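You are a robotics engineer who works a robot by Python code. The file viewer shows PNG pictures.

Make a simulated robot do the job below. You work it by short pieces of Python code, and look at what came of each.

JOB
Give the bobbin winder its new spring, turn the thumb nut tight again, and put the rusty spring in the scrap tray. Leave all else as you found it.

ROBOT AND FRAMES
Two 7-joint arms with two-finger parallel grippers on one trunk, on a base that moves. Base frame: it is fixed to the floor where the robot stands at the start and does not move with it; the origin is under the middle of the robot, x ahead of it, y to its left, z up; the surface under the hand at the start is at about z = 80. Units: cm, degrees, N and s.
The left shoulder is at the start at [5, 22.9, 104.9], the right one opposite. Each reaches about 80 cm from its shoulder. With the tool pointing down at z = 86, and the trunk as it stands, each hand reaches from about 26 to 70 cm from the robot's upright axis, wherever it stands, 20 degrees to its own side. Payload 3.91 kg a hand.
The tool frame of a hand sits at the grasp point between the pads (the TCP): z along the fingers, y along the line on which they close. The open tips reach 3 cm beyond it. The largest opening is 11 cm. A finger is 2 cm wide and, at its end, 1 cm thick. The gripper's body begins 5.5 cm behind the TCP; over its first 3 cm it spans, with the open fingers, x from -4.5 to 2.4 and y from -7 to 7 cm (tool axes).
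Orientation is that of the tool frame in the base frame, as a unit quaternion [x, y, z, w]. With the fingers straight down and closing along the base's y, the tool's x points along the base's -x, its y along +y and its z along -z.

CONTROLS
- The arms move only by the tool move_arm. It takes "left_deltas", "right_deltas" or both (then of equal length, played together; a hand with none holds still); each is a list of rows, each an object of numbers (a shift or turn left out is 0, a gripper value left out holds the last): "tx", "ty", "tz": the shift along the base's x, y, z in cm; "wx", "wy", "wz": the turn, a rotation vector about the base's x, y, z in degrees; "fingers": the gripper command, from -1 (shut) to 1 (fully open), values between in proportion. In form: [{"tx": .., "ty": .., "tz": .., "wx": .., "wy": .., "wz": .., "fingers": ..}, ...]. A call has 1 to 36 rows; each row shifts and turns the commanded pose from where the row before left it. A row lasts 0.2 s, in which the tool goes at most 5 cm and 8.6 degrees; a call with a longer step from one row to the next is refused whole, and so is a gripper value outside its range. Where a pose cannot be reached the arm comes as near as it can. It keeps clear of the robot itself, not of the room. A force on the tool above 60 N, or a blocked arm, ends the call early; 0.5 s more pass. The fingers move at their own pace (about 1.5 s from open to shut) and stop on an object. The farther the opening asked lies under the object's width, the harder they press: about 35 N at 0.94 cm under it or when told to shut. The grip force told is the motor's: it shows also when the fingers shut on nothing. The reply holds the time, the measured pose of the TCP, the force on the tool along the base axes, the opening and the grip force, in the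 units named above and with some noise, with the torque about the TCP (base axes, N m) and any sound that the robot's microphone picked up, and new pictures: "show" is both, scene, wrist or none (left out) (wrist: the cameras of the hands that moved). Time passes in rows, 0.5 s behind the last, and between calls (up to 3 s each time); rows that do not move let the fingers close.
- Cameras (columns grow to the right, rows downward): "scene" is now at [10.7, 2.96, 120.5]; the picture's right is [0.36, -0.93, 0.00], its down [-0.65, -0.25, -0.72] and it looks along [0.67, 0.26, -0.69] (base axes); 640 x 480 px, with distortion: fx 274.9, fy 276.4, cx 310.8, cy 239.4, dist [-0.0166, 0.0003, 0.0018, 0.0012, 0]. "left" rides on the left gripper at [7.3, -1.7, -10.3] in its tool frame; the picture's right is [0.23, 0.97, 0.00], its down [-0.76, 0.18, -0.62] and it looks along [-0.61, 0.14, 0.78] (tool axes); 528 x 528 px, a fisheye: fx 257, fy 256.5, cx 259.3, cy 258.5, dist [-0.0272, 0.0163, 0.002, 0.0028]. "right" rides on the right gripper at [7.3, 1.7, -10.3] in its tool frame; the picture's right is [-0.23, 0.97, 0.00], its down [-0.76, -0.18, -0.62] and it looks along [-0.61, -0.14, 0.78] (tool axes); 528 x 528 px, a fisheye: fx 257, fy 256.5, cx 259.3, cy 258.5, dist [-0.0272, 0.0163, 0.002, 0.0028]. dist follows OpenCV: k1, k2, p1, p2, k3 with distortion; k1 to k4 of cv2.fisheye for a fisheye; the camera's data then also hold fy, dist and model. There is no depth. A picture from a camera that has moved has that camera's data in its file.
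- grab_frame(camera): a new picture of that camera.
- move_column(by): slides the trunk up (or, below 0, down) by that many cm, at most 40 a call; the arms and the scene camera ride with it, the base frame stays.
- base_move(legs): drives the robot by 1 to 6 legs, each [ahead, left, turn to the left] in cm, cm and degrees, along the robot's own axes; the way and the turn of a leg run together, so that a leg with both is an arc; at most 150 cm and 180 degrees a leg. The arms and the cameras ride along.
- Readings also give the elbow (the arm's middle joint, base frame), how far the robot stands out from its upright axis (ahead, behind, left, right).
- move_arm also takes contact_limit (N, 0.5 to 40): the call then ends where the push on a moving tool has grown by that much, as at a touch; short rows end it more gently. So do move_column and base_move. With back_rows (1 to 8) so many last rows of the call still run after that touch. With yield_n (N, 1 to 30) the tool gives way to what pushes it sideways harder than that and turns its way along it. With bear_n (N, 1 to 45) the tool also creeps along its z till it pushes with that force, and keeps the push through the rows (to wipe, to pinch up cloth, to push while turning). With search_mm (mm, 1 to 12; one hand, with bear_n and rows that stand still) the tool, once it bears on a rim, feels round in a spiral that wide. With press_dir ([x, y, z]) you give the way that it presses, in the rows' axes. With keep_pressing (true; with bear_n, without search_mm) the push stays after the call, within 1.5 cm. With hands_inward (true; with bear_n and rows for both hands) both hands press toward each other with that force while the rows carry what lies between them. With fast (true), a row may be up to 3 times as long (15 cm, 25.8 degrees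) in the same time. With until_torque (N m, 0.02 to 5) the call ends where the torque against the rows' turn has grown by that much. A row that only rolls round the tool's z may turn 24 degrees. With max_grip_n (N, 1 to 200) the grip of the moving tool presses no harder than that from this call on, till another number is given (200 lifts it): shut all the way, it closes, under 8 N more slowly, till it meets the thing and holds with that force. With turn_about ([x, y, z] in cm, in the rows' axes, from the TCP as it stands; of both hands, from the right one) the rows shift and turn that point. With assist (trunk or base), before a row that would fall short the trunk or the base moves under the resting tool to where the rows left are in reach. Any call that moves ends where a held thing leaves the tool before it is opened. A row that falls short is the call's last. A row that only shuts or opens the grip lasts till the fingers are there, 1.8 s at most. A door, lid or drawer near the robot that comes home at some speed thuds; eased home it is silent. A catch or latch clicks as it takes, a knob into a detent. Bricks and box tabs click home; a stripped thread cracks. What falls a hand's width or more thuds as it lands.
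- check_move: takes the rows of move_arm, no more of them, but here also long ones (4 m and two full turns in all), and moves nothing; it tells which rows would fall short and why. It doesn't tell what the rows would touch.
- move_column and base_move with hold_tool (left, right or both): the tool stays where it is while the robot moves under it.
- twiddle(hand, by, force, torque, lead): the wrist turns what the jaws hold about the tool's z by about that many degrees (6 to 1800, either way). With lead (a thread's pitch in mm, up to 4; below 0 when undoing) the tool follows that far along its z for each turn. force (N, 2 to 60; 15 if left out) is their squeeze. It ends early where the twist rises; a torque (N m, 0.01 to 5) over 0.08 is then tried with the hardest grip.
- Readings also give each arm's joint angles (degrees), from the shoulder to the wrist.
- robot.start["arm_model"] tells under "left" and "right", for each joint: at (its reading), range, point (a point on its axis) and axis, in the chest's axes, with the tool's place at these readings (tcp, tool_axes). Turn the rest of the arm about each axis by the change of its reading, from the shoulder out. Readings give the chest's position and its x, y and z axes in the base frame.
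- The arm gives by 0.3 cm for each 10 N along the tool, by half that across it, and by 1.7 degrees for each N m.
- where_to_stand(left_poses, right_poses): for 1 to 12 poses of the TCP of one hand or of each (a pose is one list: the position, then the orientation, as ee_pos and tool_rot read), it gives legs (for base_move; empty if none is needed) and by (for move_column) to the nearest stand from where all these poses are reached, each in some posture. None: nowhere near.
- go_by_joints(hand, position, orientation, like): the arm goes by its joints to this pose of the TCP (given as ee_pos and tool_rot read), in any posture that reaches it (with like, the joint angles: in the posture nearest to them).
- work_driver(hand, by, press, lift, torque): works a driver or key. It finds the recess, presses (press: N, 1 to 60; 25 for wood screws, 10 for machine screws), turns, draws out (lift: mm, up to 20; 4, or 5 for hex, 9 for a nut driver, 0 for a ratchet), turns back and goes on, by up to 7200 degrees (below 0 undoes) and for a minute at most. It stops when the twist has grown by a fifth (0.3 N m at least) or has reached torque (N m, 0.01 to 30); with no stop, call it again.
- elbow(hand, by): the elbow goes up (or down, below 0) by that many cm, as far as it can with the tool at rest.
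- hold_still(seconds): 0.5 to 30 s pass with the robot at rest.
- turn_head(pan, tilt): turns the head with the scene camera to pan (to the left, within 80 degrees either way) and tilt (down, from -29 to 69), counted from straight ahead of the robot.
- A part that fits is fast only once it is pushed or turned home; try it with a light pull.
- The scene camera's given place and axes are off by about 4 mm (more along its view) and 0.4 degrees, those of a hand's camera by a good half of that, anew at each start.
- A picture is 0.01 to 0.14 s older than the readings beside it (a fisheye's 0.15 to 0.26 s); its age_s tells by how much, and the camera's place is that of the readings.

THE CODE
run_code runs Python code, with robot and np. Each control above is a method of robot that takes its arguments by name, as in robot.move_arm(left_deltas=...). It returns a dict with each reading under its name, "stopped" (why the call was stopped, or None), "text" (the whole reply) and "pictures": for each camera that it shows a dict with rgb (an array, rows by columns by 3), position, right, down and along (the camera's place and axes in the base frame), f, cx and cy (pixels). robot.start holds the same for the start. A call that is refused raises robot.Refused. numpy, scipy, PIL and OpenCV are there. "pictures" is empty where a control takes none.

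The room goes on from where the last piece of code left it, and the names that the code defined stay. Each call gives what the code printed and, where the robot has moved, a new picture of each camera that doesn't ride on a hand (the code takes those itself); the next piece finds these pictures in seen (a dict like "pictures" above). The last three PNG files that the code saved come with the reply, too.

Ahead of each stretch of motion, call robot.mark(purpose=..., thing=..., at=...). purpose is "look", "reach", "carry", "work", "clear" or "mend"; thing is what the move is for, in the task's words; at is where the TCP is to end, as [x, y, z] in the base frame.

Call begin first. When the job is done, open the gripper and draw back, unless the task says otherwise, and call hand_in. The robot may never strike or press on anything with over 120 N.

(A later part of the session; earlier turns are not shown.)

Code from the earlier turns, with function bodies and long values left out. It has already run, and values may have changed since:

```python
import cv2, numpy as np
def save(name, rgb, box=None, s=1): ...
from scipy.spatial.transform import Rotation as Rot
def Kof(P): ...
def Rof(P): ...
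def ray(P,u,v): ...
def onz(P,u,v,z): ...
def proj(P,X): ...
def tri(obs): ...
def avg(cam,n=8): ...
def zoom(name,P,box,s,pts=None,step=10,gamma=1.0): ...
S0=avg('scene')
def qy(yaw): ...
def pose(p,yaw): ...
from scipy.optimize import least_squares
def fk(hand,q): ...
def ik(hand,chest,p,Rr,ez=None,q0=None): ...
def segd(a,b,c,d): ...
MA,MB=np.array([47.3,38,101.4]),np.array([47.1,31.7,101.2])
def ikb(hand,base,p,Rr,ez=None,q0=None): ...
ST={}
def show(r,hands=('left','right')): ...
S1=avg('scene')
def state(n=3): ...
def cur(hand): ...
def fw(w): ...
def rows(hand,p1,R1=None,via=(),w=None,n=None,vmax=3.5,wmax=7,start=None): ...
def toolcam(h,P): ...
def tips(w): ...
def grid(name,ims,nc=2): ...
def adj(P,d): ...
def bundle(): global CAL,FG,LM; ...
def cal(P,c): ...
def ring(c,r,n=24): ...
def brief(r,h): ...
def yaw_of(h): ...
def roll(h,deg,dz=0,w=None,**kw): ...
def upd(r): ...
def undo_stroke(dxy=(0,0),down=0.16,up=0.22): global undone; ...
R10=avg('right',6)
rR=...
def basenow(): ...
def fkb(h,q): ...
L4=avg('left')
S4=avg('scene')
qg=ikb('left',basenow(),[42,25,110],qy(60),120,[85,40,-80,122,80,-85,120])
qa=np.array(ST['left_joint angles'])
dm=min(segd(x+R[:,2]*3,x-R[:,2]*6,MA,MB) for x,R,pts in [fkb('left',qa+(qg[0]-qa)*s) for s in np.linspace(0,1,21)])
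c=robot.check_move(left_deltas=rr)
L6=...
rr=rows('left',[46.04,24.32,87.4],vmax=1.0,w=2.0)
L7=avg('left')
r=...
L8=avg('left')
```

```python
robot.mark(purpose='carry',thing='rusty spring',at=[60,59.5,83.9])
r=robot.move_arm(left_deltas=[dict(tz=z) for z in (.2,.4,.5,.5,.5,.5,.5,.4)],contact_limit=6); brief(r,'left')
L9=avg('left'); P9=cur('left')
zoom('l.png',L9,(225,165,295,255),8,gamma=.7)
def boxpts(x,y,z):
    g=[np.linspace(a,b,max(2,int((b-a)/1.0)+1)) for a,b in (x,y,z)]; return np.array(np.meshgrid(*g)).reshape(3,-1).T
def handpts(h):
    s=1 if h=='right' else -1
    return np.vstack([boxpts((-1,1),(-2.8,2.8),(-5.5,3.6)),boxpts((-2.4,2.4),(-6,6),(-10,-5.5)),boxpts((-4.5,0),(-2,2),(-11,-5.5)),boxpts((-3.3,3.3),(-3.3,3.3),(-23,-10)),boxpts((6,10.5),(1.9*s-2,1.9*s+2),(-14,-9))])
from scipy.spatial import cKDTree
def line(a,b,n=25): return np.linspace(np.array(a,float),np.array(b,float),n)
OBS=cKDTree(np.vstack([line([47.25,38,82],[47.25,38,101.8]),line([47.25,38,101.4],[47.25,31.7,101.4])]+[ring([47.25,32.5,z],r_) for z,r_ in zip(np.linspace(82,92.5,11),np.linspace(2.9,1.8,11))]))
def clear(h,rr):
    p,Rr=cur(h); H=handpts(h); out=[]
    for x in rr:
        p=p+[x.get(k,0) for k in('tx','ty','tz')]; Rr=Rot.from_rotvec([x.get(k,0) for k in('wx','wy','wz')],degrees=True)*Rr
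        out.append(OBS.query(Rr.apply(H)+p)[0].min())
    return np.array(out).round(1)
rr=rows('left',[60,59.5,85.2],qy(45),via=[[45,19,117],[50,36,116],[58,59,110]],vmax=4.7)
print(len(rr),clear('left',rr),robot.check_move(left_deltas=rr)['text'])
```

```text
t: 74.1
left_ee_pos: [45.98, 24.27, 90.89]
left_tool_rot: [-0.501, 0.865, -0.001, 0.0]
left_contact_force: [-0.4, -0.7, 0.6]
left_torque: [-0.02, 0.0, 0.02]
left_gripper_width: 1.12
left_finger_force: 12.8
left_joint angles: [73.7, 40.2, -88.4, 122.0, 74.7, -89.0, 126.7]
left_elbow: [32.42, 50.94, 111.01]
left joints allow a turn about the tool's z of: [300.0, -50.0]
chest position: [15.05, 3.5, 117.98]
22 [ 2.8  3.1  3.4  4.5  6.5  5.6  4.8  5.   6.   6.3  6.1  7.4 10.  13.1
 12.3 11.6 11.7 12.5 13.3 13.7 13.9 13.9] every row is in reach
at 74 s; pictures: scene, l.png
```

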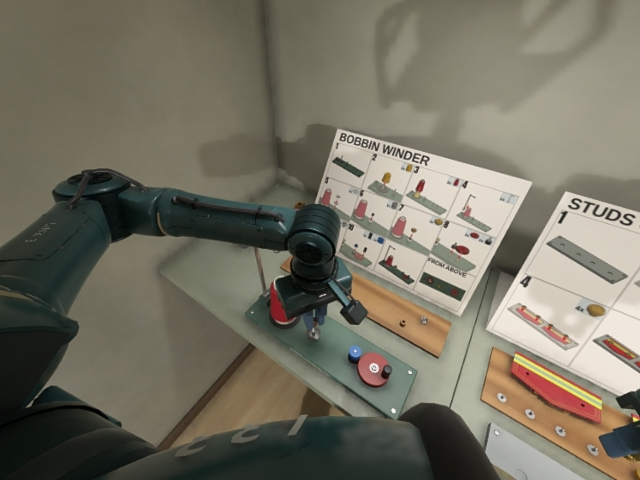

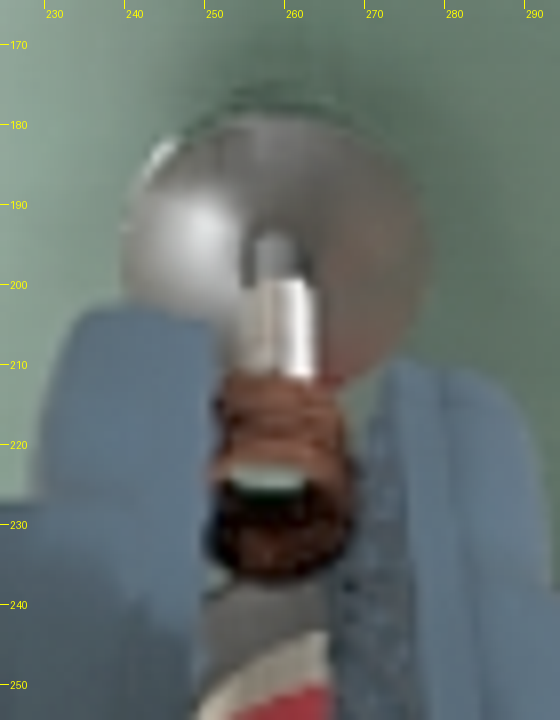

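```python
r=robot.move_arm(left_deltas=rr); brief(r,'left')
L10=avg('left',4); save('l.png',L10['rgb'],None,2)
```

```text
t: 78.9
left_ee_pos: [60.08, 59.49, 85.41]
left_tool_rot: [-0.38, 0.925, 0.005, 0.001]
left_contact_force: [0.7, -0.4, 0.0]
left_torque: [0.03, -0.02, -0.02]
left_gripper_width: 1.12
left_finger_force: 13.0
left_joint angles: [75.0, 41.8, -87.7, 45.3, 87.0, -76.6, 33.3]
left_elbow: [31.83, 51.35, 111.39]
left joints allow a turn about the tool's z of: [200.0, -140.0]
chest position: [15.05, 3.49, 117.58]
at 79 s; pictures: scene, l.png
```

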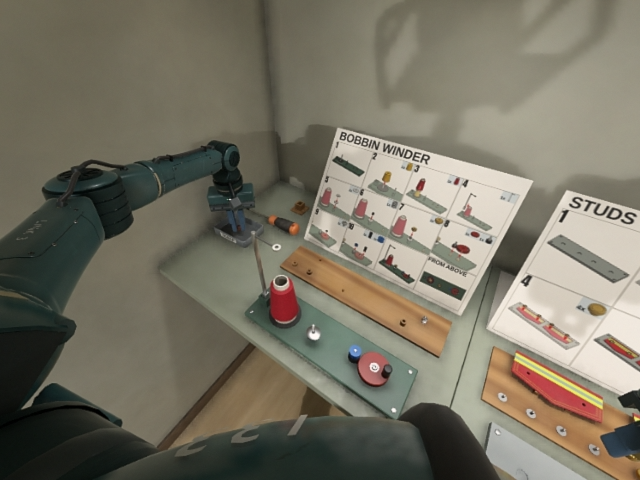

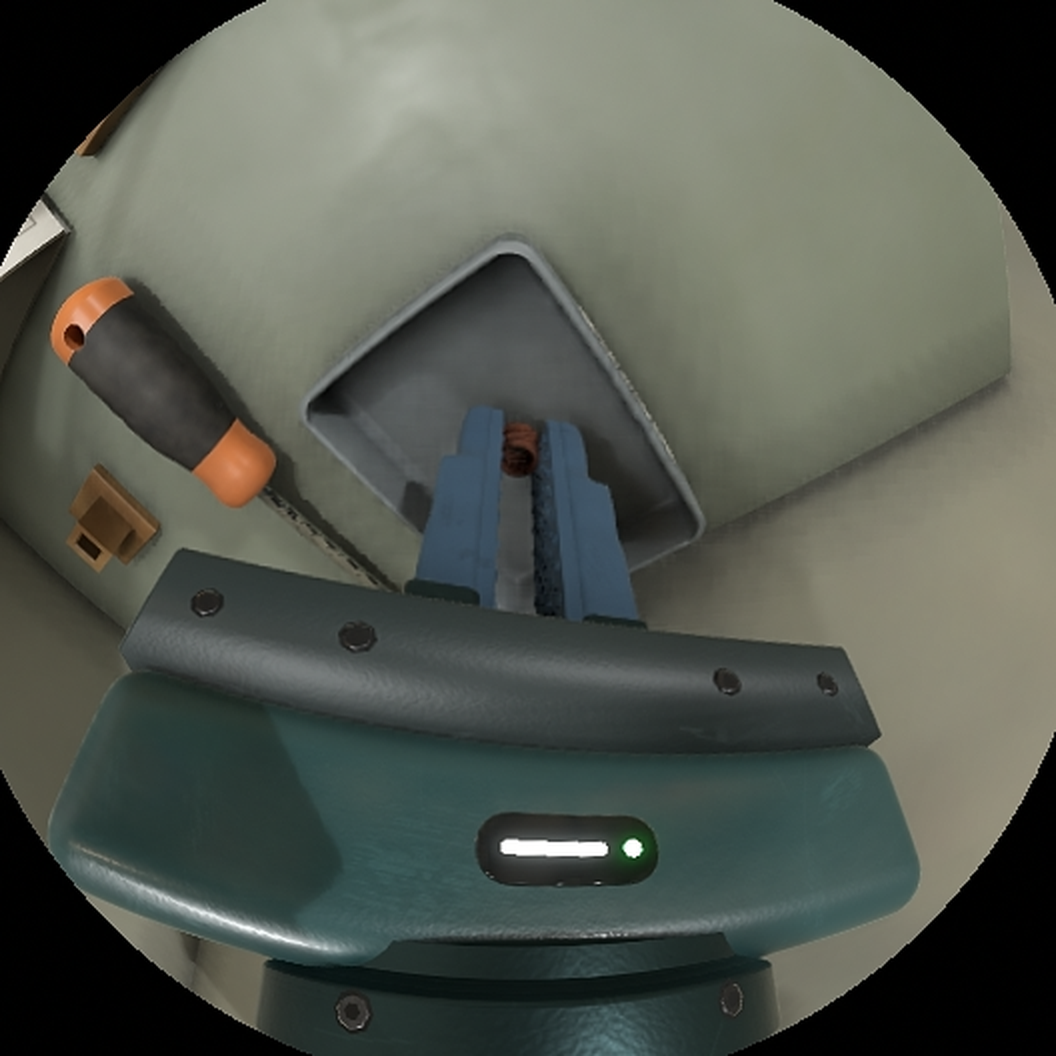

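```python
r=robot.move_arm(left_deltas=[dict(tz=-z) for z in (.4,.4,.3,.25,.2,.15)],contact_limit=3); brief(r,'left')
robot.mark(purpose='clear',thing='rusty spring',at=[60,59.5,88])
r=robot.move_arm(left_deltas=[dict(fingers=fw(2.2))]); upd(r)
rr=rows('left',[62.5,9,97],qy(60),via=[[60,60,106],[59,25,112]],vmax=4.7)
print(len(rr),clear('left',rr),robot.check_move(left_deltas=rr)['text'])
L11=avg('left',4); zoom('l.png',L11,(150,110,370,300),4)
```

```text
t: 80.4
left_ee_pos: [59.97, 59.46, 83.72]
left_tool_rot: [-0.38, 0.925, 0.004, 0.001]
left_contact_force: [-0.3, 0.4, 0.4]
left_torque: [0.01, -0.03, 0.04]
left_gripper_width: 1.12
left_finger_force: 12.9
left_joint angles: [73.2, 40.4, -87.4, 42.8, 86.8, -75.0, 32.2]
left_elbow: [32.22, 51.07, 110.48]
left joints allow a turn about the tool's z of: [200.0, -140.0]
chest position: [15.05, 3.48, 117.58]
22 [13.8 13.8 13.6 13.3 12.7 11.8 10.9 10.4 10.6 12.  10.4  9.9 10.1 11.
 13.  14.3 15.7 17.3 18.8 19.9 20.7 20.9] every row is in reach
at 81 s; pictures: scene, l.png
```

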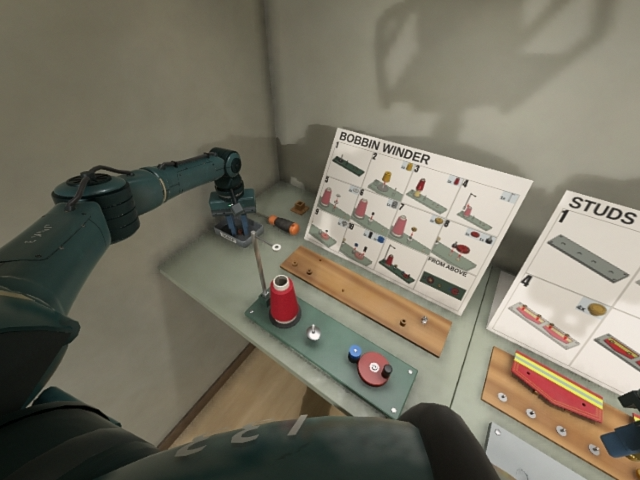

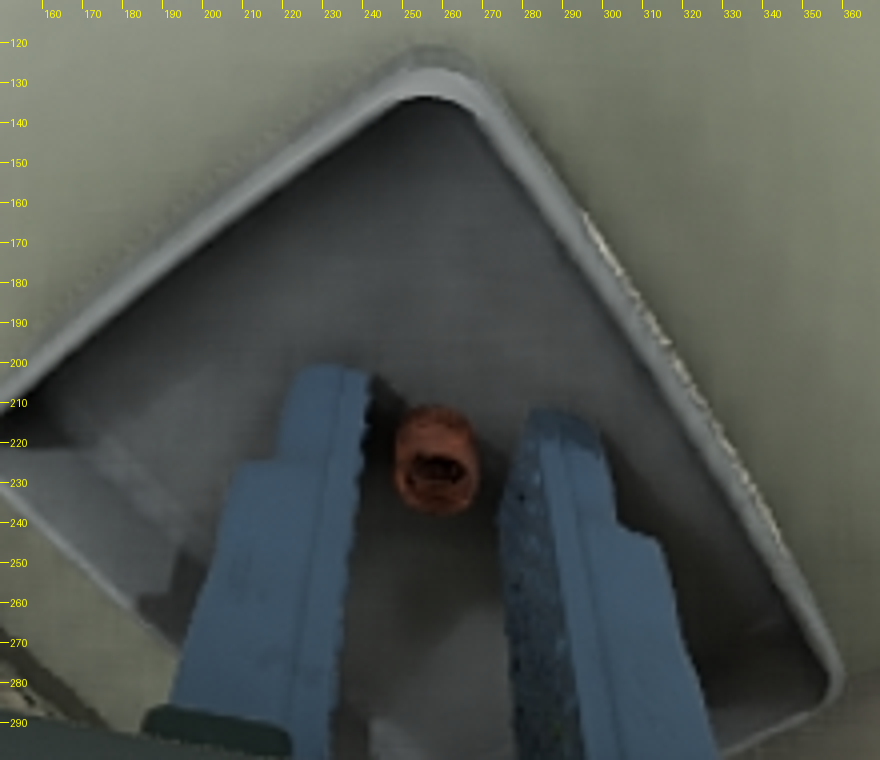

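```python
robot.mark(purpose='reach',thing='new spring',at=[62.9,7.6,84.1])
r=robot.move_arm(left_deltas=rr); brief(r,'left')
L12=avg('left'); save('l.png',L12['rgb'],None,2)
for ez in (108,112,116): print(ikb('left',basenow(),[62.9,7.6,84.1],qy(60),ez,ST['left_joint angles']))
```

```text
t: 85.6
left_ee_pos: [62.54, 8.99, 97.11]
left_tool_rot: [-0.498, 0.867, -0.001, -0.003]
left_contact_force: [-0.3, -0.1, 0.1]
left_torque: [-0.04, -0.02, -0.01]
left_gripper_width: 2.23
left_finger_force: 0.1
left_joint angles: [87.4, 0.0, -89.9, 71.4, 87.8, -89.2, 116.1]
left_elbow: [44.4, 32.86, 116.51]
left joints allow a turn about the tool's z of: [280.0, -50.0]
chest position: [15.1, 3.55, 117.89]
(array([ 71.,  -5., -91.,  61.,  73., -82., 112.]), 0.0, array([ 43.3 ,  29.86, 108.  ]), np.float64(7.7))
(array([  80.,   -6., -105.,   61.,   88.,  -73.,  114.]), 0.0, array([ 44.38,  29.55, 112.  ]), np.float64(10.9))
(array([  88.,  -10., -120.,   61.,  104.,  -64.,  113.]), 0.0, array([ 44.98,  28.01, 116.  ]), np.float64(14.5))
at 86 s; pictures: scene, l.png
```

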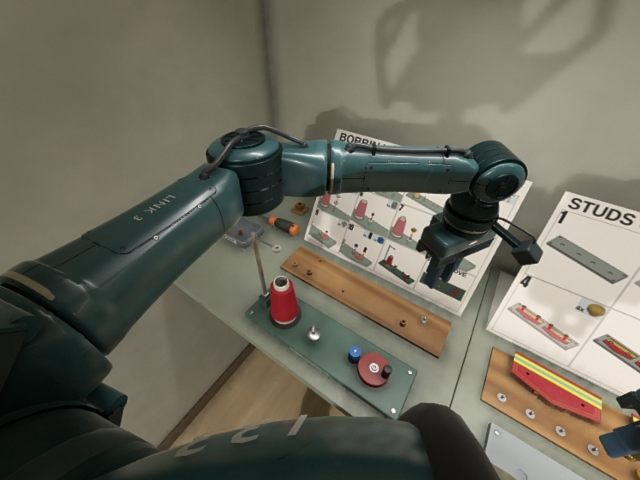

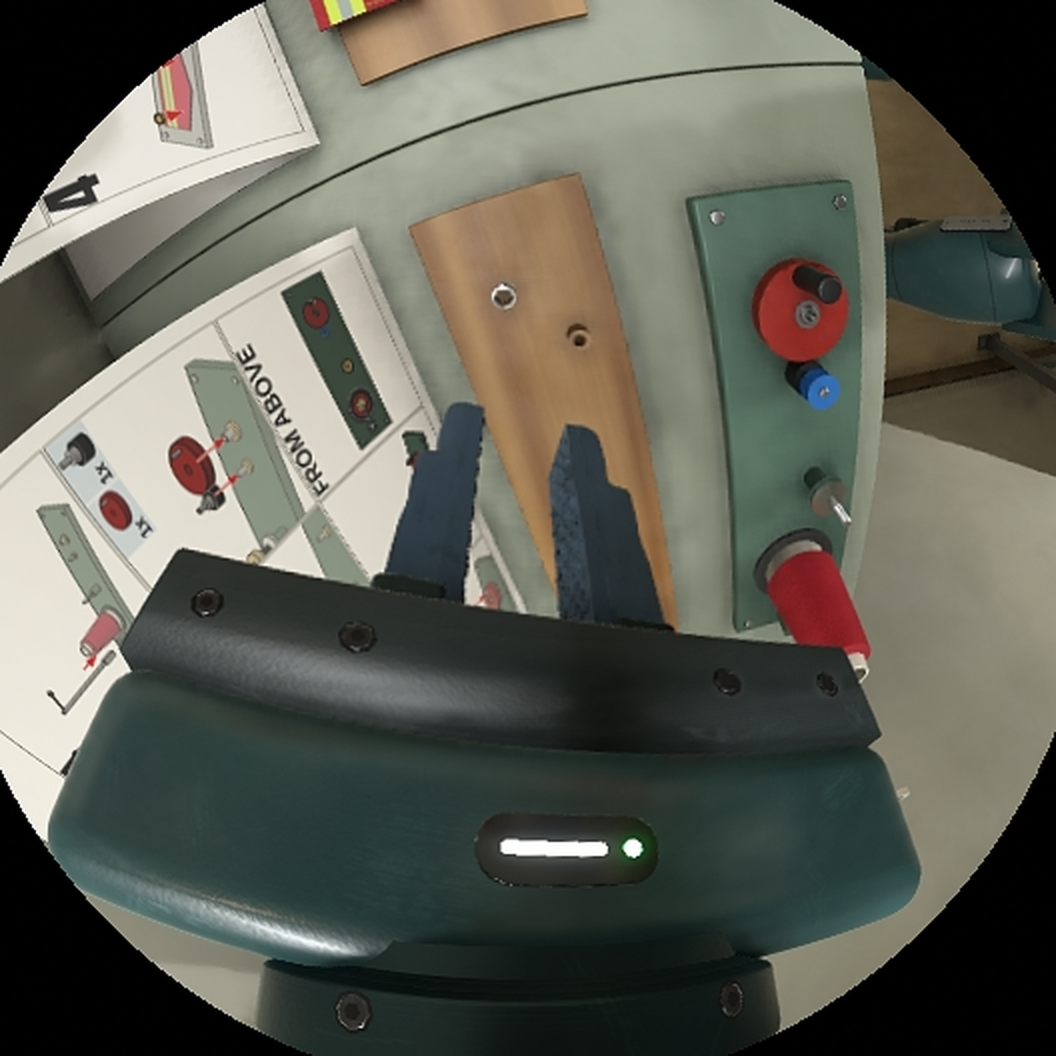

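```python
print('poster top',tri([(cal(S0,'S'),436,68),(cal(S1,'S'),532,181)]), onz(cal(L12,'L'),178,114,80))
print(onz(cal(L12,'L'),252,148,81.5))
r=robot.elbow(hand='left',by=5); upd(r); print(r['left_elbow'],r['stopped'])
rr=rows('left',[62.88,7.6,87.0],qy(60),vmax=2.5)
r=robot.move_arm(left_deltas=rr); brief(r,'left')
L13=avg('left')
NS=np.array([62.88,7.6,0])
pts=np.vstack([ring(NS+[0,0,80.6],.57,12),ring(NS+[0,0,81.95],.57,12)])
grid('g.png',[zoom(None,cal(L13,'L'),(235,175,285,225),11,pts),zoom(None,L13,(235,175,285,225),11,gamma=.7),zoom(None,cal(L12,'L'),(237,133,267,163),18,pts),zoom(None,cal(L6,'L'),(14,83,44,113),18,pts)])
```

```text
poster top (array([ 83.82,   1.63, 106.39]), [0.01, 0.01]) [68.85  1.34 80.  ]
[62.62  7.41 81.5 ]
[44.45, 32.03, 121.82] None
t: 88.2
left_ee_pos: [62.81, 7.73, 86.9]
left_tool_rot: [-0.498, 0.867, -0.002, 0.0]
left_contact_force: [-0.2, -0.5, -0.2]
left_torque: [0.0, 0.03, 0.0]
left_gripper_width: 2.23
left_finger_force: 0.0
left_joint angles: [87.9, -6.5, -111.2, 64.2, 97.4, -70.0, 114.6]
left_elbow: [44.81, 29.61, 115.74]
left joints allow a turn about the tool's z of: [280.0, -60.0]
chest position: [15.05, 3.52, 117.52]
at 88 s; pictures: scene, g.png
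```

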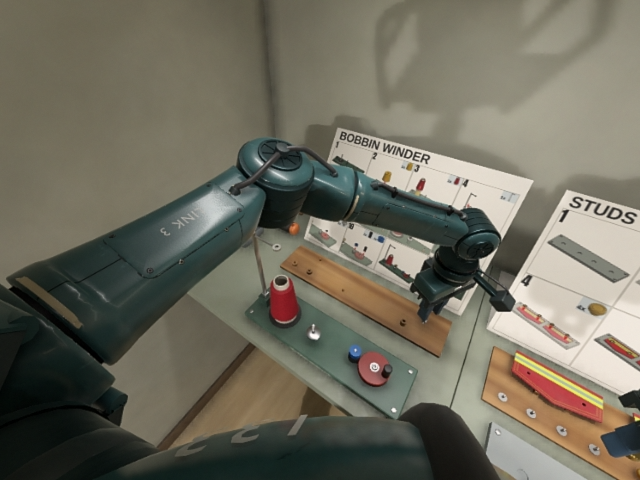

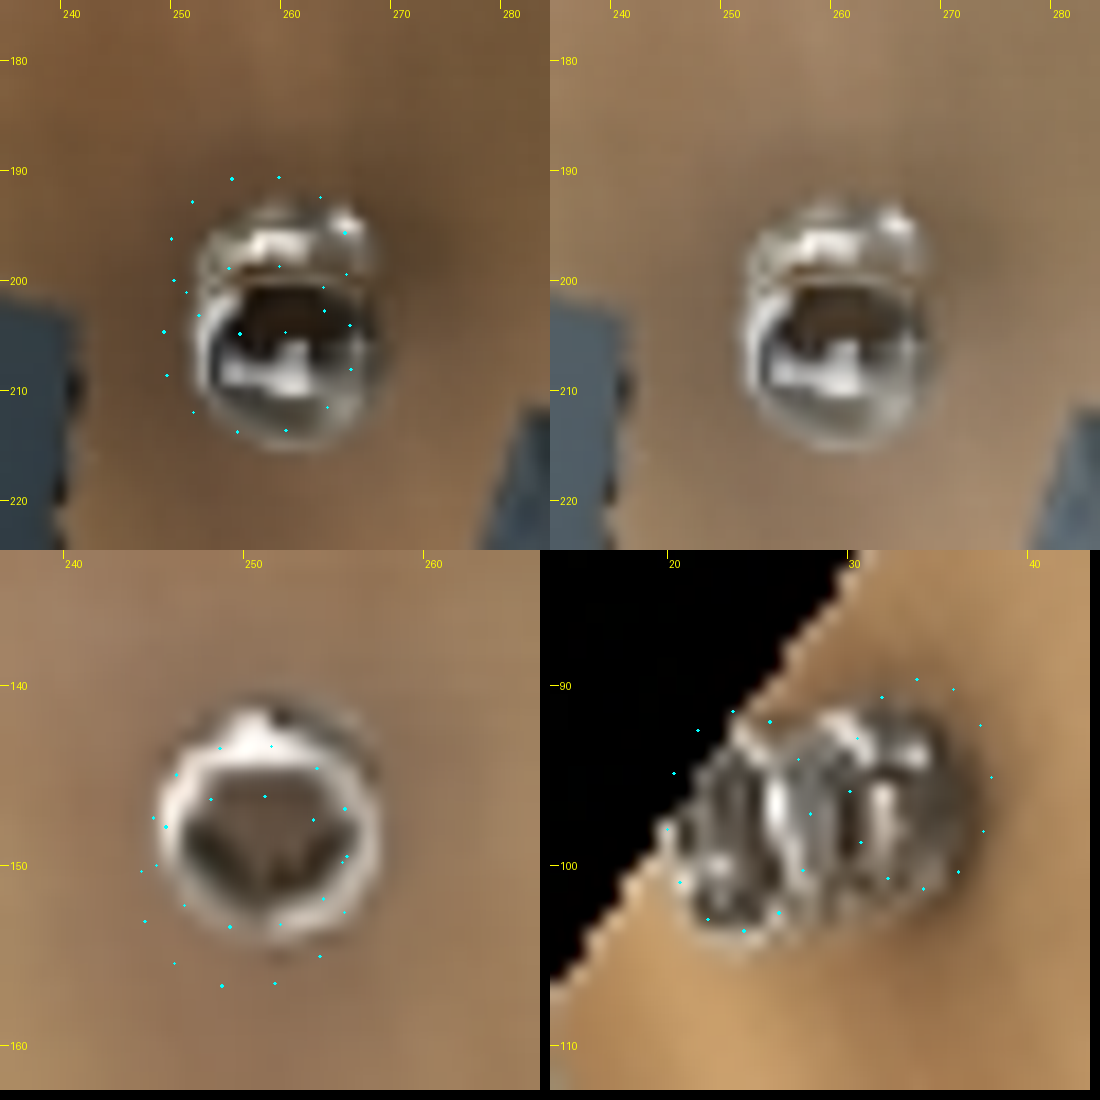

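```python
for i in range(3):
    g=robot.grab_frame(camera='left'); P=g['pictures']['left']; print(g['taken'],P['position'].tolist(),P['along'].tolist(),P['age_s'])
L14=avg('left')
print(np.abs(L14['rgb'].astype(float)-L13['rgb']).mean())
for z in (81.7,81.9,82.1): print(onz(cal(L14,'L'),260.8,207.7,z),onz(cal(L12,'L'),251.3,148.3,z),onz(cal(L6,'L'),23.6,98.5,z))
TL=cal(toolcam('left',L14),'L')
def intool(u,v,z):
    o,d=ray(TL,u,v); return o+d*(z-o[2])/d[2]
print('new',intool(260.8,207.7,86.9-81.9))
print('rusty in L6',intool(259.3,206.3,90.36-85.35),'post L6',intool(259.3,213.2,90.36-86.55),'post L8',intool(258.3,240.7,87.49-86.55),'rusty L11',intool(258.4,228.5,83.72-81.55))
grid('g.png',[zoom(None,P,(235,175,285,225),11,gamma=.7) for P in (L14,L6)])
```

```text
[60.62, 0.48, 97.18] [0.1847, 0.5947, -0.7825] 0.221
 [60.62, 0.48, 97.18] [0.1847, 0.5947, -0.7825] 0.221
 [60.62, 0.48, 97.18] [0.1847, 0.5947, -0.7825] 0.221
1.5542845596112642
[62.77  7.87 81.7 ] [62.68  7.37 81.7 ] [63.22  7.52 81.7 ]
[62.74  7.77 81.9 ] [62.66  7.33 81.9 ] [63.02  7.62 81.9 ]
[62.71  7.68 82.1 ] [62.64  7.29 82.1 ] [62.82  7.72 82.1 ]
new [-0.11  0.18  5.  ]
rusty in L6 [-0.03  0.07  5.01] post L6 [0.09 0.04 3.81] post L8 [-0.02  0.    0.94] rusty L11 [-0.03  0.01  2.17]
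at 88 s; pictures: g.png
```

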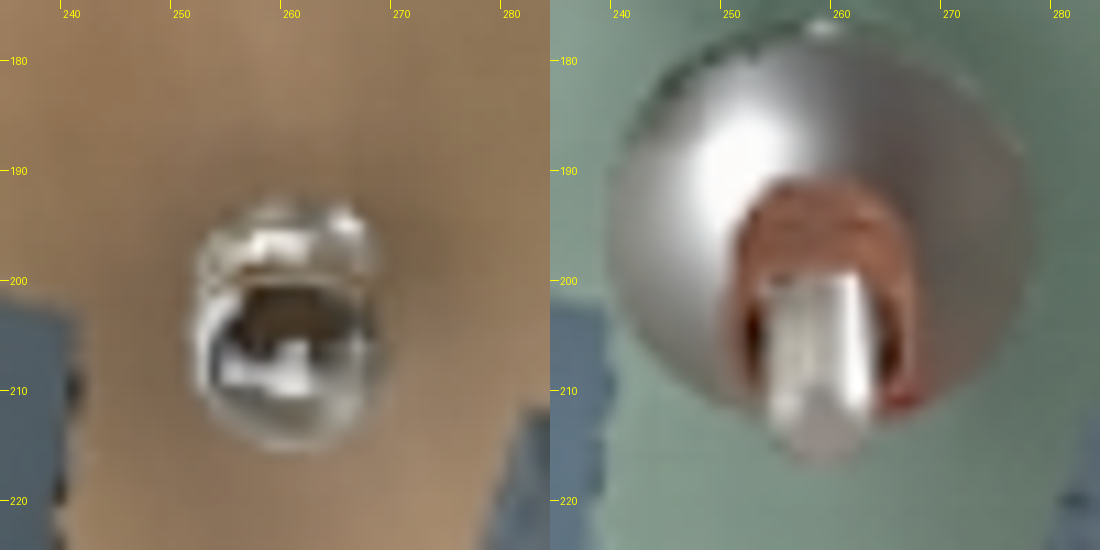

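```python
p,Rr=cur('left')
rr=rows('left',[p[0]-0.12,p[1]+0.12,84.05],vmax=1.0,w=1.9)
r=robot.move_arm(left_deltas=rr+[dict(tz=0)],contact_limit=5); brief(r,'left')
L15=avg('left'); P15=cur('left')
grid('g.png',[zoom(None,P,(225,185,295,255),8,gamma=.7) for P in (L15,L7,L11)])
```

```text
t: 89.8
left_ee_pos: [62.63, 7.76, 84.08]
left_tool_rot: [-0.498, 0.867, -0.002, 0.0]
left_contact_force: [0.0, 1.2, 0.4]
left_torque: [-0.01, 0.0, 0.01]
left_gripper_width: 1.91
left_finger_force: 0.0
left_joint angles: [84.4, -7.0, -112.4, 62.2, 95.4, -68.0, 114.1]
left_elbow: [44.58, 29.22, 113.97]
left joints allow a turn about the tool's z of: [280.0, -60.0]
chest position: [15.05, 3.51, 117.52]
at 90 s; pictures: scene, g.png
```

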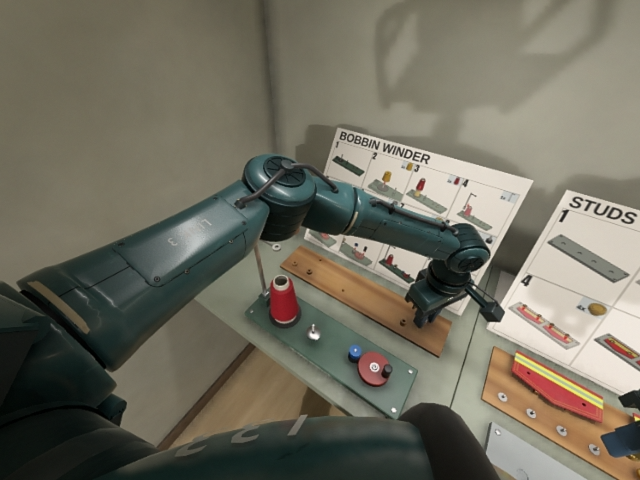

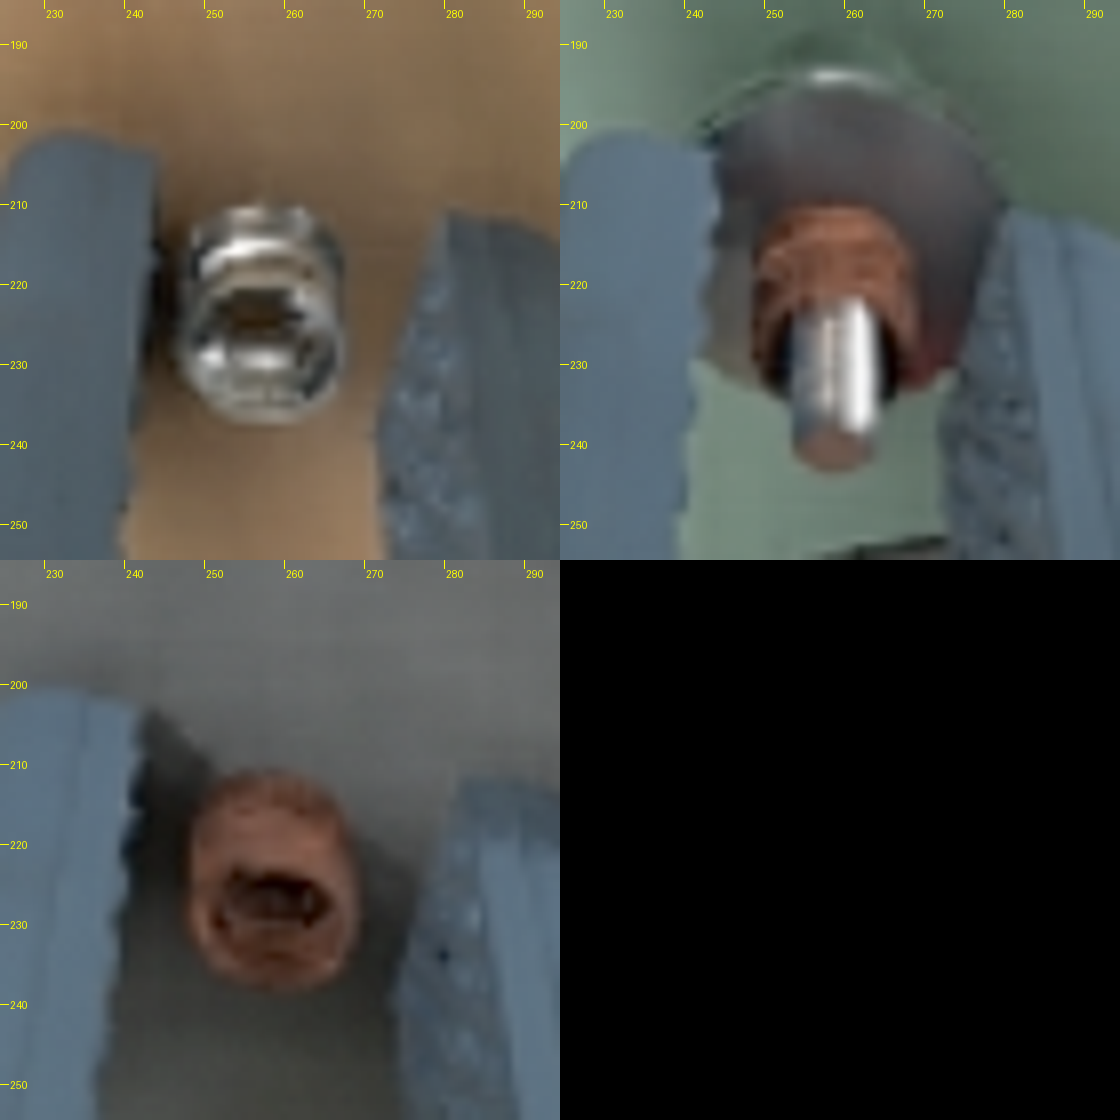

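```python
r=robot.move_arm(left_deltas=[dict(tx=0.04,ty=-0.02,fingers=-1),dict(fingers=-1)]+[dict(tz=0)]*3,max_grip_n=10); brief(r,'left')
L16=avg('left',4)
if 0.9<r['left_gripper_width']<1.3:
    robot.mark(purpose='carry',thing='new spring',at=[46.04,24.23,87.5])
    r=robot.move_arm(left_deltas=[dict(tz=z) for z in (.2,.4,.5,.5,.5)],contact_limit=6); brief(r,'left')
L17=avg('left')
grid('g.png',[zoom(None,P,(225,185,295,255),8,gamma=.7) for P in (L16,L17,L9)])
rr=rows('left',[46.04,24.23,90.9],qy(60),via=[[61,8,97],[46.5,20,96]],vmax=3.5)
print(len(rr),clear('left',rr),robot.check_move(left_deltas=rr)['text'])
```

```text
t: 91.6
left_ee_pos: [62.8, 7.74, 83.95]
left_tool_rot: [-0.498, 0.867, -0.001, 0.0]
left_contact_force: [0.5, 0.5, 0.2]
left_mean force: [-0.11, 0.02, -0.1]
left_torque: [0.01, 0.01, 0.0]
left_gripper_width: 1.14
left_finger_force: 13.7
left_joint angles: [84.3, -7.3, -112.3, 61.8, 95.4, -68.1, 113.9]
left_elbow: [44.57, 29.34, 113.71]
left joints allow a turn about the tool's z of: [280.0, -60.0]
chest position: [15.06, 3.51, 117.52]
t: 93.0
left_ee_pos: [62.75, 7.68, 86.17]
left_tool_rot: [-0.498, 0.867, -0.002, 0.0]
left_contact_force: [0.5, 0.9, 0.8]
left_torque: [0.0, 0.02, -0.01]
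left_gripper_width: 1.14
left_finger_force: 13.5
left_joint angles: [86.6, -6.3, -110.7, 64.1, 96.0, -70.1, 114.8]
left_elbow: [44.93, 29.85, 115.15]
left joints allow a turn about the tool's z of: [280.0, -60.0]
chest position: [15.05, 3.51, 117.52]
14 [20.8 20.7 20.1 19.2 17.7 15.2 12.4  9.8  7.8  5.9  4.4  3.4  2.9  2.7] every row is in reach
at 93 s; pictures: scene, g.png
```

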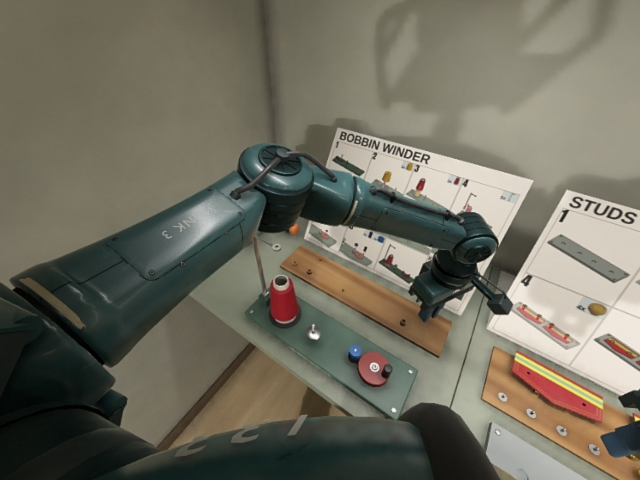

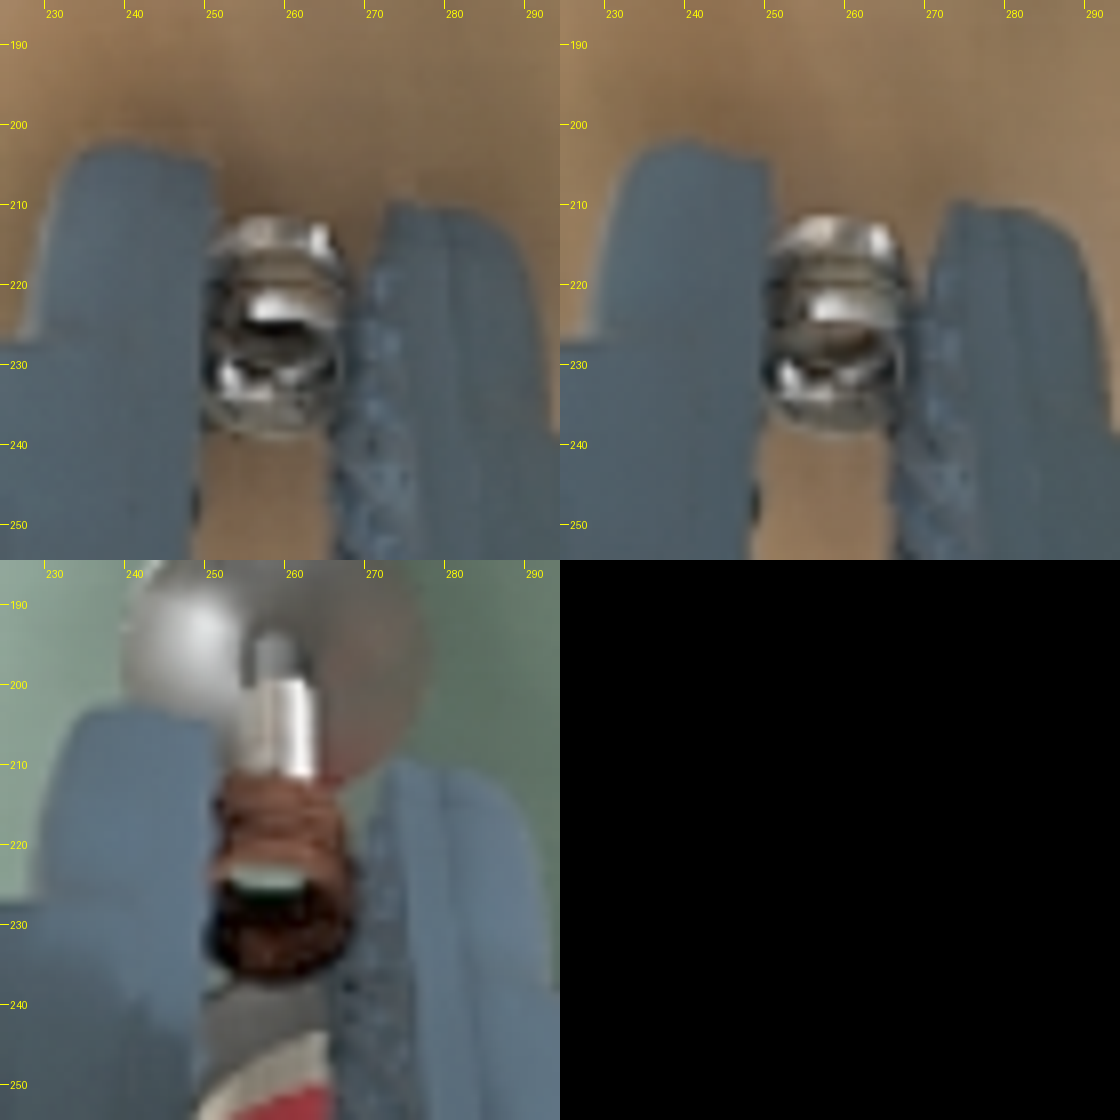

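```python
r=robot.move_arm(left_deltas=rr+[dict(tz=0)]); brief(r,'left')
L18=avg('left'); P18=cur('left')
def shift(A,B,box,m=8):
    a=cv2.cvtColor(A['rgb'],cv2.COLOR_RGB2GRAY).astype(np.float32);b=cv2.cvtColor(B['rgb'],cv2.COLOR_RGB2GRAY).astype(np.float32)
    x0,y0,x1,y1=box; up=lambda i:cv2.resize(i,None,fx=6,fy=6,interpolation=cv2.INTER_CUBIC)
    res=cv2.matchTemplate(up(b[y0-m:y1+m,x0-m:x1+m]),up(a[y0:y1,x0:x1]),cv2.TM_CCOEFF_NORMED); _,mx,_,l=cv2.minMaxLoc(res)
    return round(l[0]/6-m,2),round(l[1]/6-m,2),round(mx,2)
print(shift(L9,L18,(238,172,282,199)),shift(L9,L18,(175,70,225,112)))
grid('g.png',[zoom(None,P,(225,165,295,255),8,gamma=.7) for P in (L18,L9)])
```

```text
t: 96.1
left_ee_pos: [45.77, 24.11, 91.01]
left_tool_rot: [-0.498, 0.867, -0.001, 0.0]
left_contact_force: [0.2, 0.4, -0.8]
left_torque: [0.02, -0.02, 0.01]
left_gripper_width: 1.14
left_finger_force: 13.6
left_joint angles: [100.8, 35.3, -118.2, 122.2, 85.8, -66.6, 130.4]
left_elbow: [34.59, 49.78, 121.89]
left joints allow a turn about the tool's z of: [300.0, -40.0]
chest position: [15.05, 3.47, 117.79]
(0.0, -3.33, 0.93) (-0.17, 1.5, 0.98)
at 96 s; pictures: scene, g.png
```

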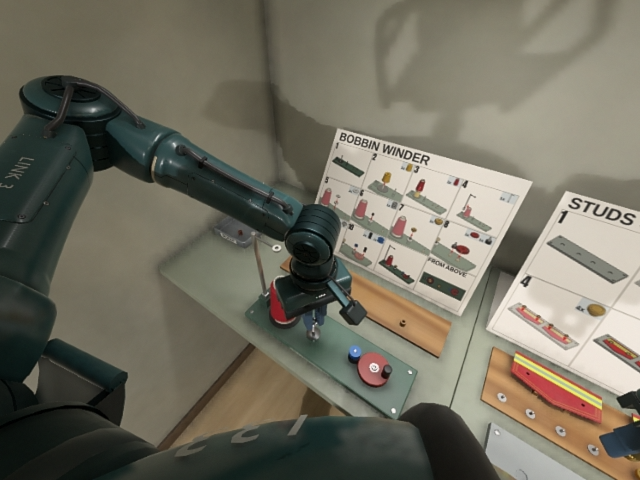

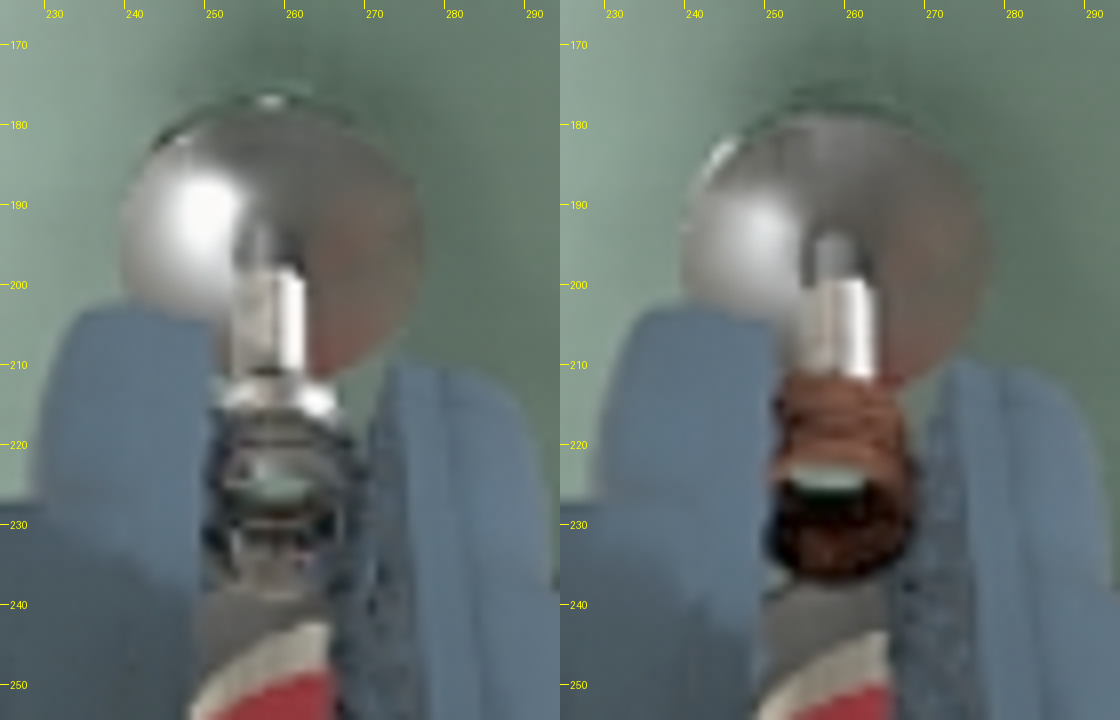

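```python
r=robot.hold_still(seconds=0.5); upd(r); print(r['left_ee_pos'],r['left_tool_rot'])
L19=avg('left')
def blob(P,box,fn):
    x0,y0,x1,y1=box; a=cv2.resize(P['rgb'][y0:y1,x0:x1],None,fx=6,fy=6,interpolation=cv2.INTER_CUBIC).astype(float)
    m=fn(a).astype(np.uint8); cs,_=cv2.findContours(m,cv2.RETR_EXTERNAL,cv2.CHAIN_APPROX_NONE); c=max(cs,key=cv2.contourArea); M=cv2.moments(c)
    return np.array([(M['m10']/M['m00']+.5)/6-.5+x0,(M['m01']/M['m00']+.5)/6-.5+y0]),M['m00']/36
for nm,box in dict(bob=(180,72,222,110),wheel=(168,25,200,55),stand=(50,100,74,120),peg=(126,230,140,244),post=(250,196,268,209)).items(): print(nm,shift(L6,L19,box),shift(L18,L19,box))
X={'bob':LM['bobbin'],'wheel':LM['wheel'],'stand':onz(cal(L6,'L'),62,110,81.3),'peg':LM['peg']}
B=dict(bob=(180,72,222,110),wheel=(168,25,200,55),stand=(50,100,74,120),peg=(126,230,140,244))
sh={k:np.array(shift(L6,L19,B[k])[:2]) for k in B}
C6=cal(L6,'L')
def f(d):
    P=adj(C6,d); return np.r_[np.concatenate([(proj(P,X[k])[0]-proj(C6,X[k])[0]-sh[k])/0.2 for k in B]),d[3:]/0.3]
s=least_squares(f,np.zeros(6)); C19=adj(C6,s.x); print(s.fun,C19['position']-C6['position'],s.x[3:])
post=onz(C6,259.3,213.2,86.55)
pc=(post-C19['position'])@Rof(C19); pt=TL['position']+Rof(TL)@pc; print('post top in tool',pt, qy(60).apply(pt))
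pts=np.vstack([ring(post,.3,8),ring(post-[0,0,2.5],.3,8)])
grid('g.png',[zoom(None,C19,(225,165,295,255),8,pts,gamma=.7),zoom(None,C6,(225,165,295,255),8,pts,gamma=.7)])
```

```text
[45.79, 24.1, 91.02] [-0.498, 0.867, -0.001, 0.0]
bob (-0.5, 1.5, 0.98) (-0.5, -1.17, 0.99)
wheel (-0.17, 2.0, 0.94) (-0.67, -1.67, 0.95)
stand (1.83, 1.17, 0.98) (-1.5, -0.5, 0.98)
peg (1.0, -0.33, 0.98) (-0.83, 0.17, 0.99)
post (-0.67, -0.33, 0.76) (0.0, 0.0, 0.99)
[ 0.41 -0.15 -0.31  0.5  -0.36 -0.39  0.08 -0.01  0.3  -1.02 -0.08] [-0.17 -0.01  0.22] [ 0.09 -0.31 -0.02]
post top in tool [-0.13  0.02  4.25] [ 0.05  0.12 -4.25]
at 97 s; pictures: scene, g.png
```

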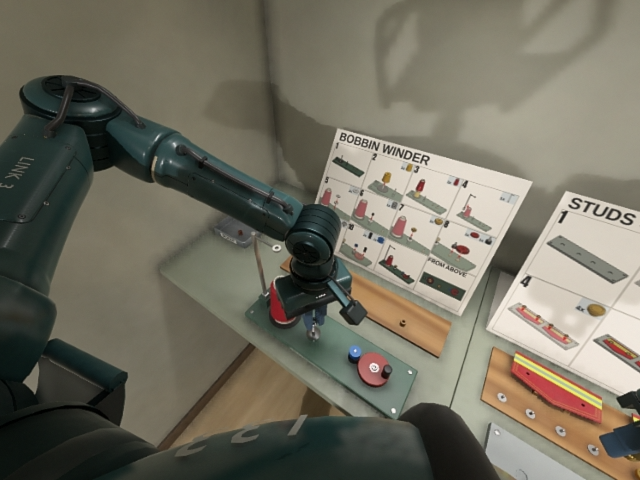

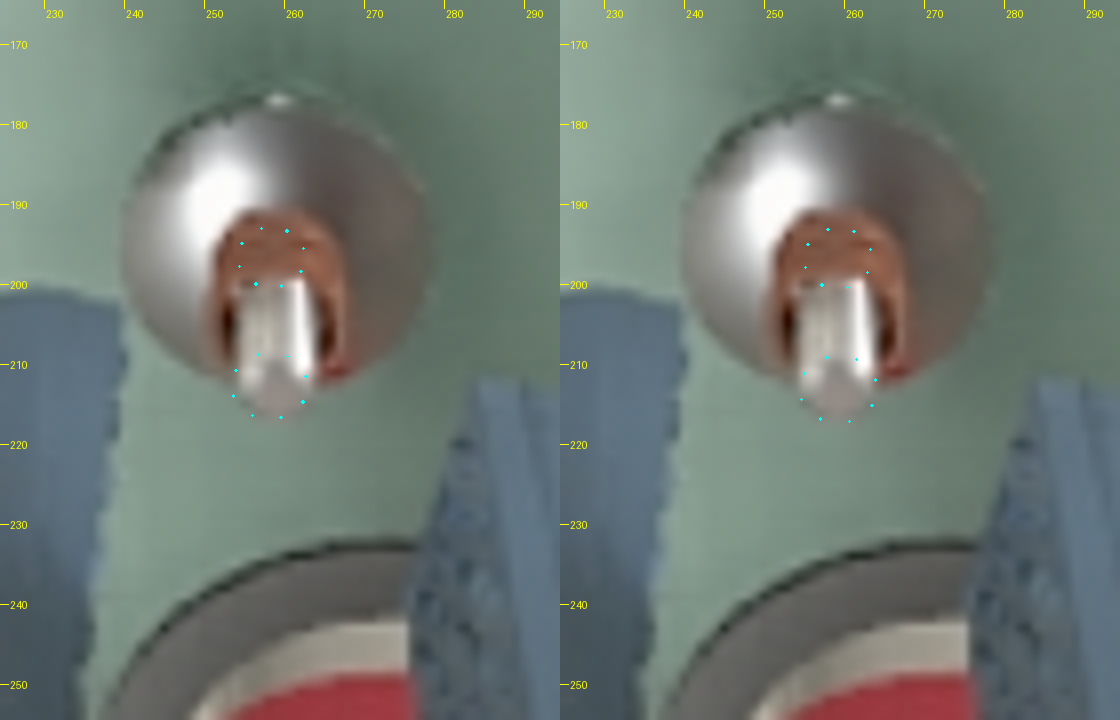

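```python
rr=[dict(tx=0.05,ty=0.06,tz=-0.2),dict(tx=0.03,ty=0.03,tz=-0.25)]+[dict(tz=-0.2)]*4+[dict(tz=-0.3)]*6+[dict(tz=-0.2)]*2+[dict(tz=-0.1)]*2
r=robot.move_arm(left_deltas=rr+[dict(tz=0)]*2,contact_limit=2.5); brief(r,'left')
L20=avg('left')
grid('g.png',[zoom(None,P,(225,165,295,255),8,gamma=.7) for P in (L20,L8)])
```

```text
t: 100.5
left_ee_pos: [46.15, 24.36, 87.37]
left_tool_rot: [-0.498, 0.867, -0.001, 0.0]
left_contact_force: [-0.5, -0.1, 0.4]
left_torque: [-0.02, -0.01, 0.0]
left_gripper_width: 1.14
left_finger_force: 13.6
left_joint angles: [96.0, 34.0, -120.3, 119.5, 80.7, -64.0, 131.0]
left_elbow: [35.3, 49.28, 119.79]
left joints allow a turn about the tool's z of: [300.0, -40.0]
chest position: [15.04, 3.47, 117.79]
stopped in row 17 (left hand): the force on the tool changed by as much as was asked; the commanded pose now lies on the row's line, as far along as the tool got
at 100 s; pictures: scene, g.png
```

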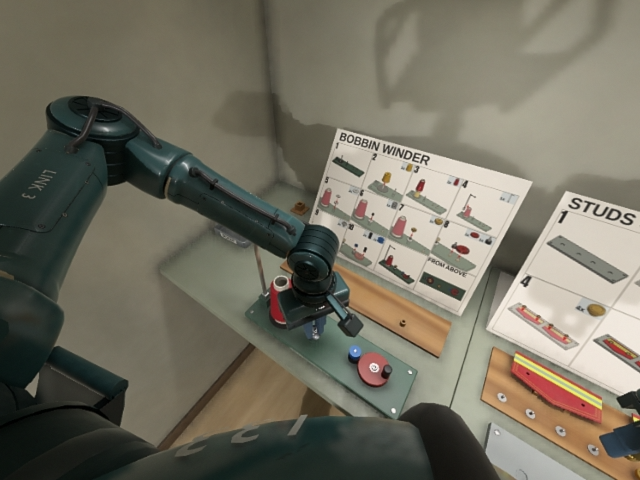

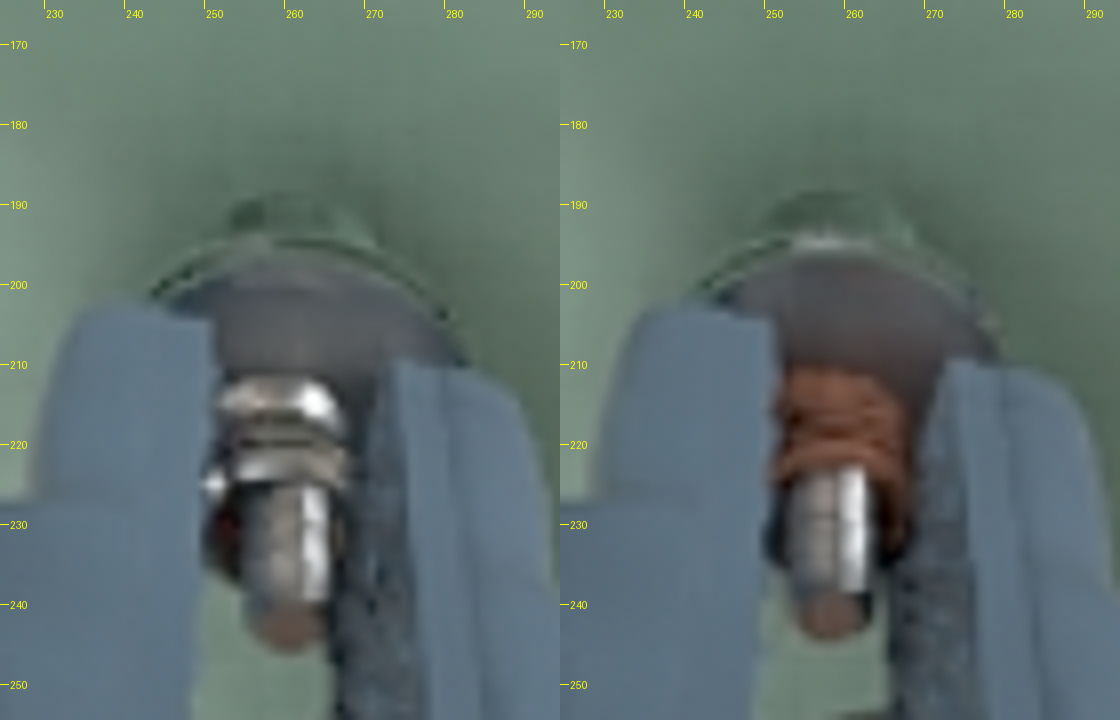

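```python
robot.mark(purpose='clear',thing='new spring',at=[36,42,98])
r=robot.move_arm(left_deltas=[dict(tx=-0.09,ty=0.05),dict(tz=0),dict(fingers=fw(2.2))]+[dict(tz=z) for z in (.4,.9,1.2,1.0,.6)]); brief(r,'left')
L21=avg('left')
grid('g.png',[zoom(None,P,(225,160,295,240),8,gamma=.7) for P in (L21,L6)])
rL=rows('left',[36,42,98],qy(0),via=[[40,21,97],[35,30,98]],n=18)
rR=rows('right',[45.98,24.36,91.0],qy(210),via=[[50,-5,99],[46.5,21,98]],n=20)
print(clear('left',rL),clear('right',rR))
rL2=rL+[dict(tz=0)]*7; rR2=[dict(tz=0)]*4+rR+[dict(tz=0)]
print(robot.check_move(left_deltas=rL2,right_deltas=rR2)['text'])
pl,pr=cur('left')[0],cur('right')[0]; ds=[]
for a,b in zip(rL2,rR2):
    pl=pl+[a.get(k,0) for k in('tx','ty','tz')];pr=pr+[b.get(k,0) for k in('tx','ty','tz')]; ds.append(np.linalg.norm(pl-pr))
print(np.array(ds).round(0),ST['right_gripper_width'],yaw_of('right'),max(np.linalg.norm([b['tx'],b['ty'],b['tz']]) for b in rR))
```

```text
t: 102.6
left_ee_pos: [45.87, 24.36, 91.25]
left_tool_rot: [-0.498, 0.867, -0.002, 0.0]
left_contact_force: [-0.5, -0.5, -0.7]
left_torque: [0.0, -0.01, 0.03]
left_gripper_width: 2.22
left_finger_force: 0.0
left_joint angles: [100.4, 36.3, -117.0, 122.4, 85.9, -67.8, 129.7]
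left_elbow: [34.32, 49.96, 122.02]
left joints allow a turn about the tool's z of: [300.0, -40.0]
chest position: [15.04, 3.47, 117.79]
[2.7 3.  3.5 4.1 4.5 4.9 5.1 5.3 5.4 5.5 5.8 6.3 6.7 6.9 6.9 7.  7.2 7.2] [41.2 40.5 39.3 37.6 35.3 32.6 29.4 25.9 22.1 18.3 14.7 11.3  8.4  6.1
  4.4  3.3  2.8  2.5  2.4  2.4]
every row is in reach
[41. 41. 41. 41. 40. 40. 40. 40. 39. 38. 37. 36. 35. 33. 31. 29. 27. 25.
 24. 22. 22. 22. 21. 21. 21.] 2.33 [-149.73   -0.09   -0.33] 3.8153144103704397
at 103 s; pictures: scene, g.png
```

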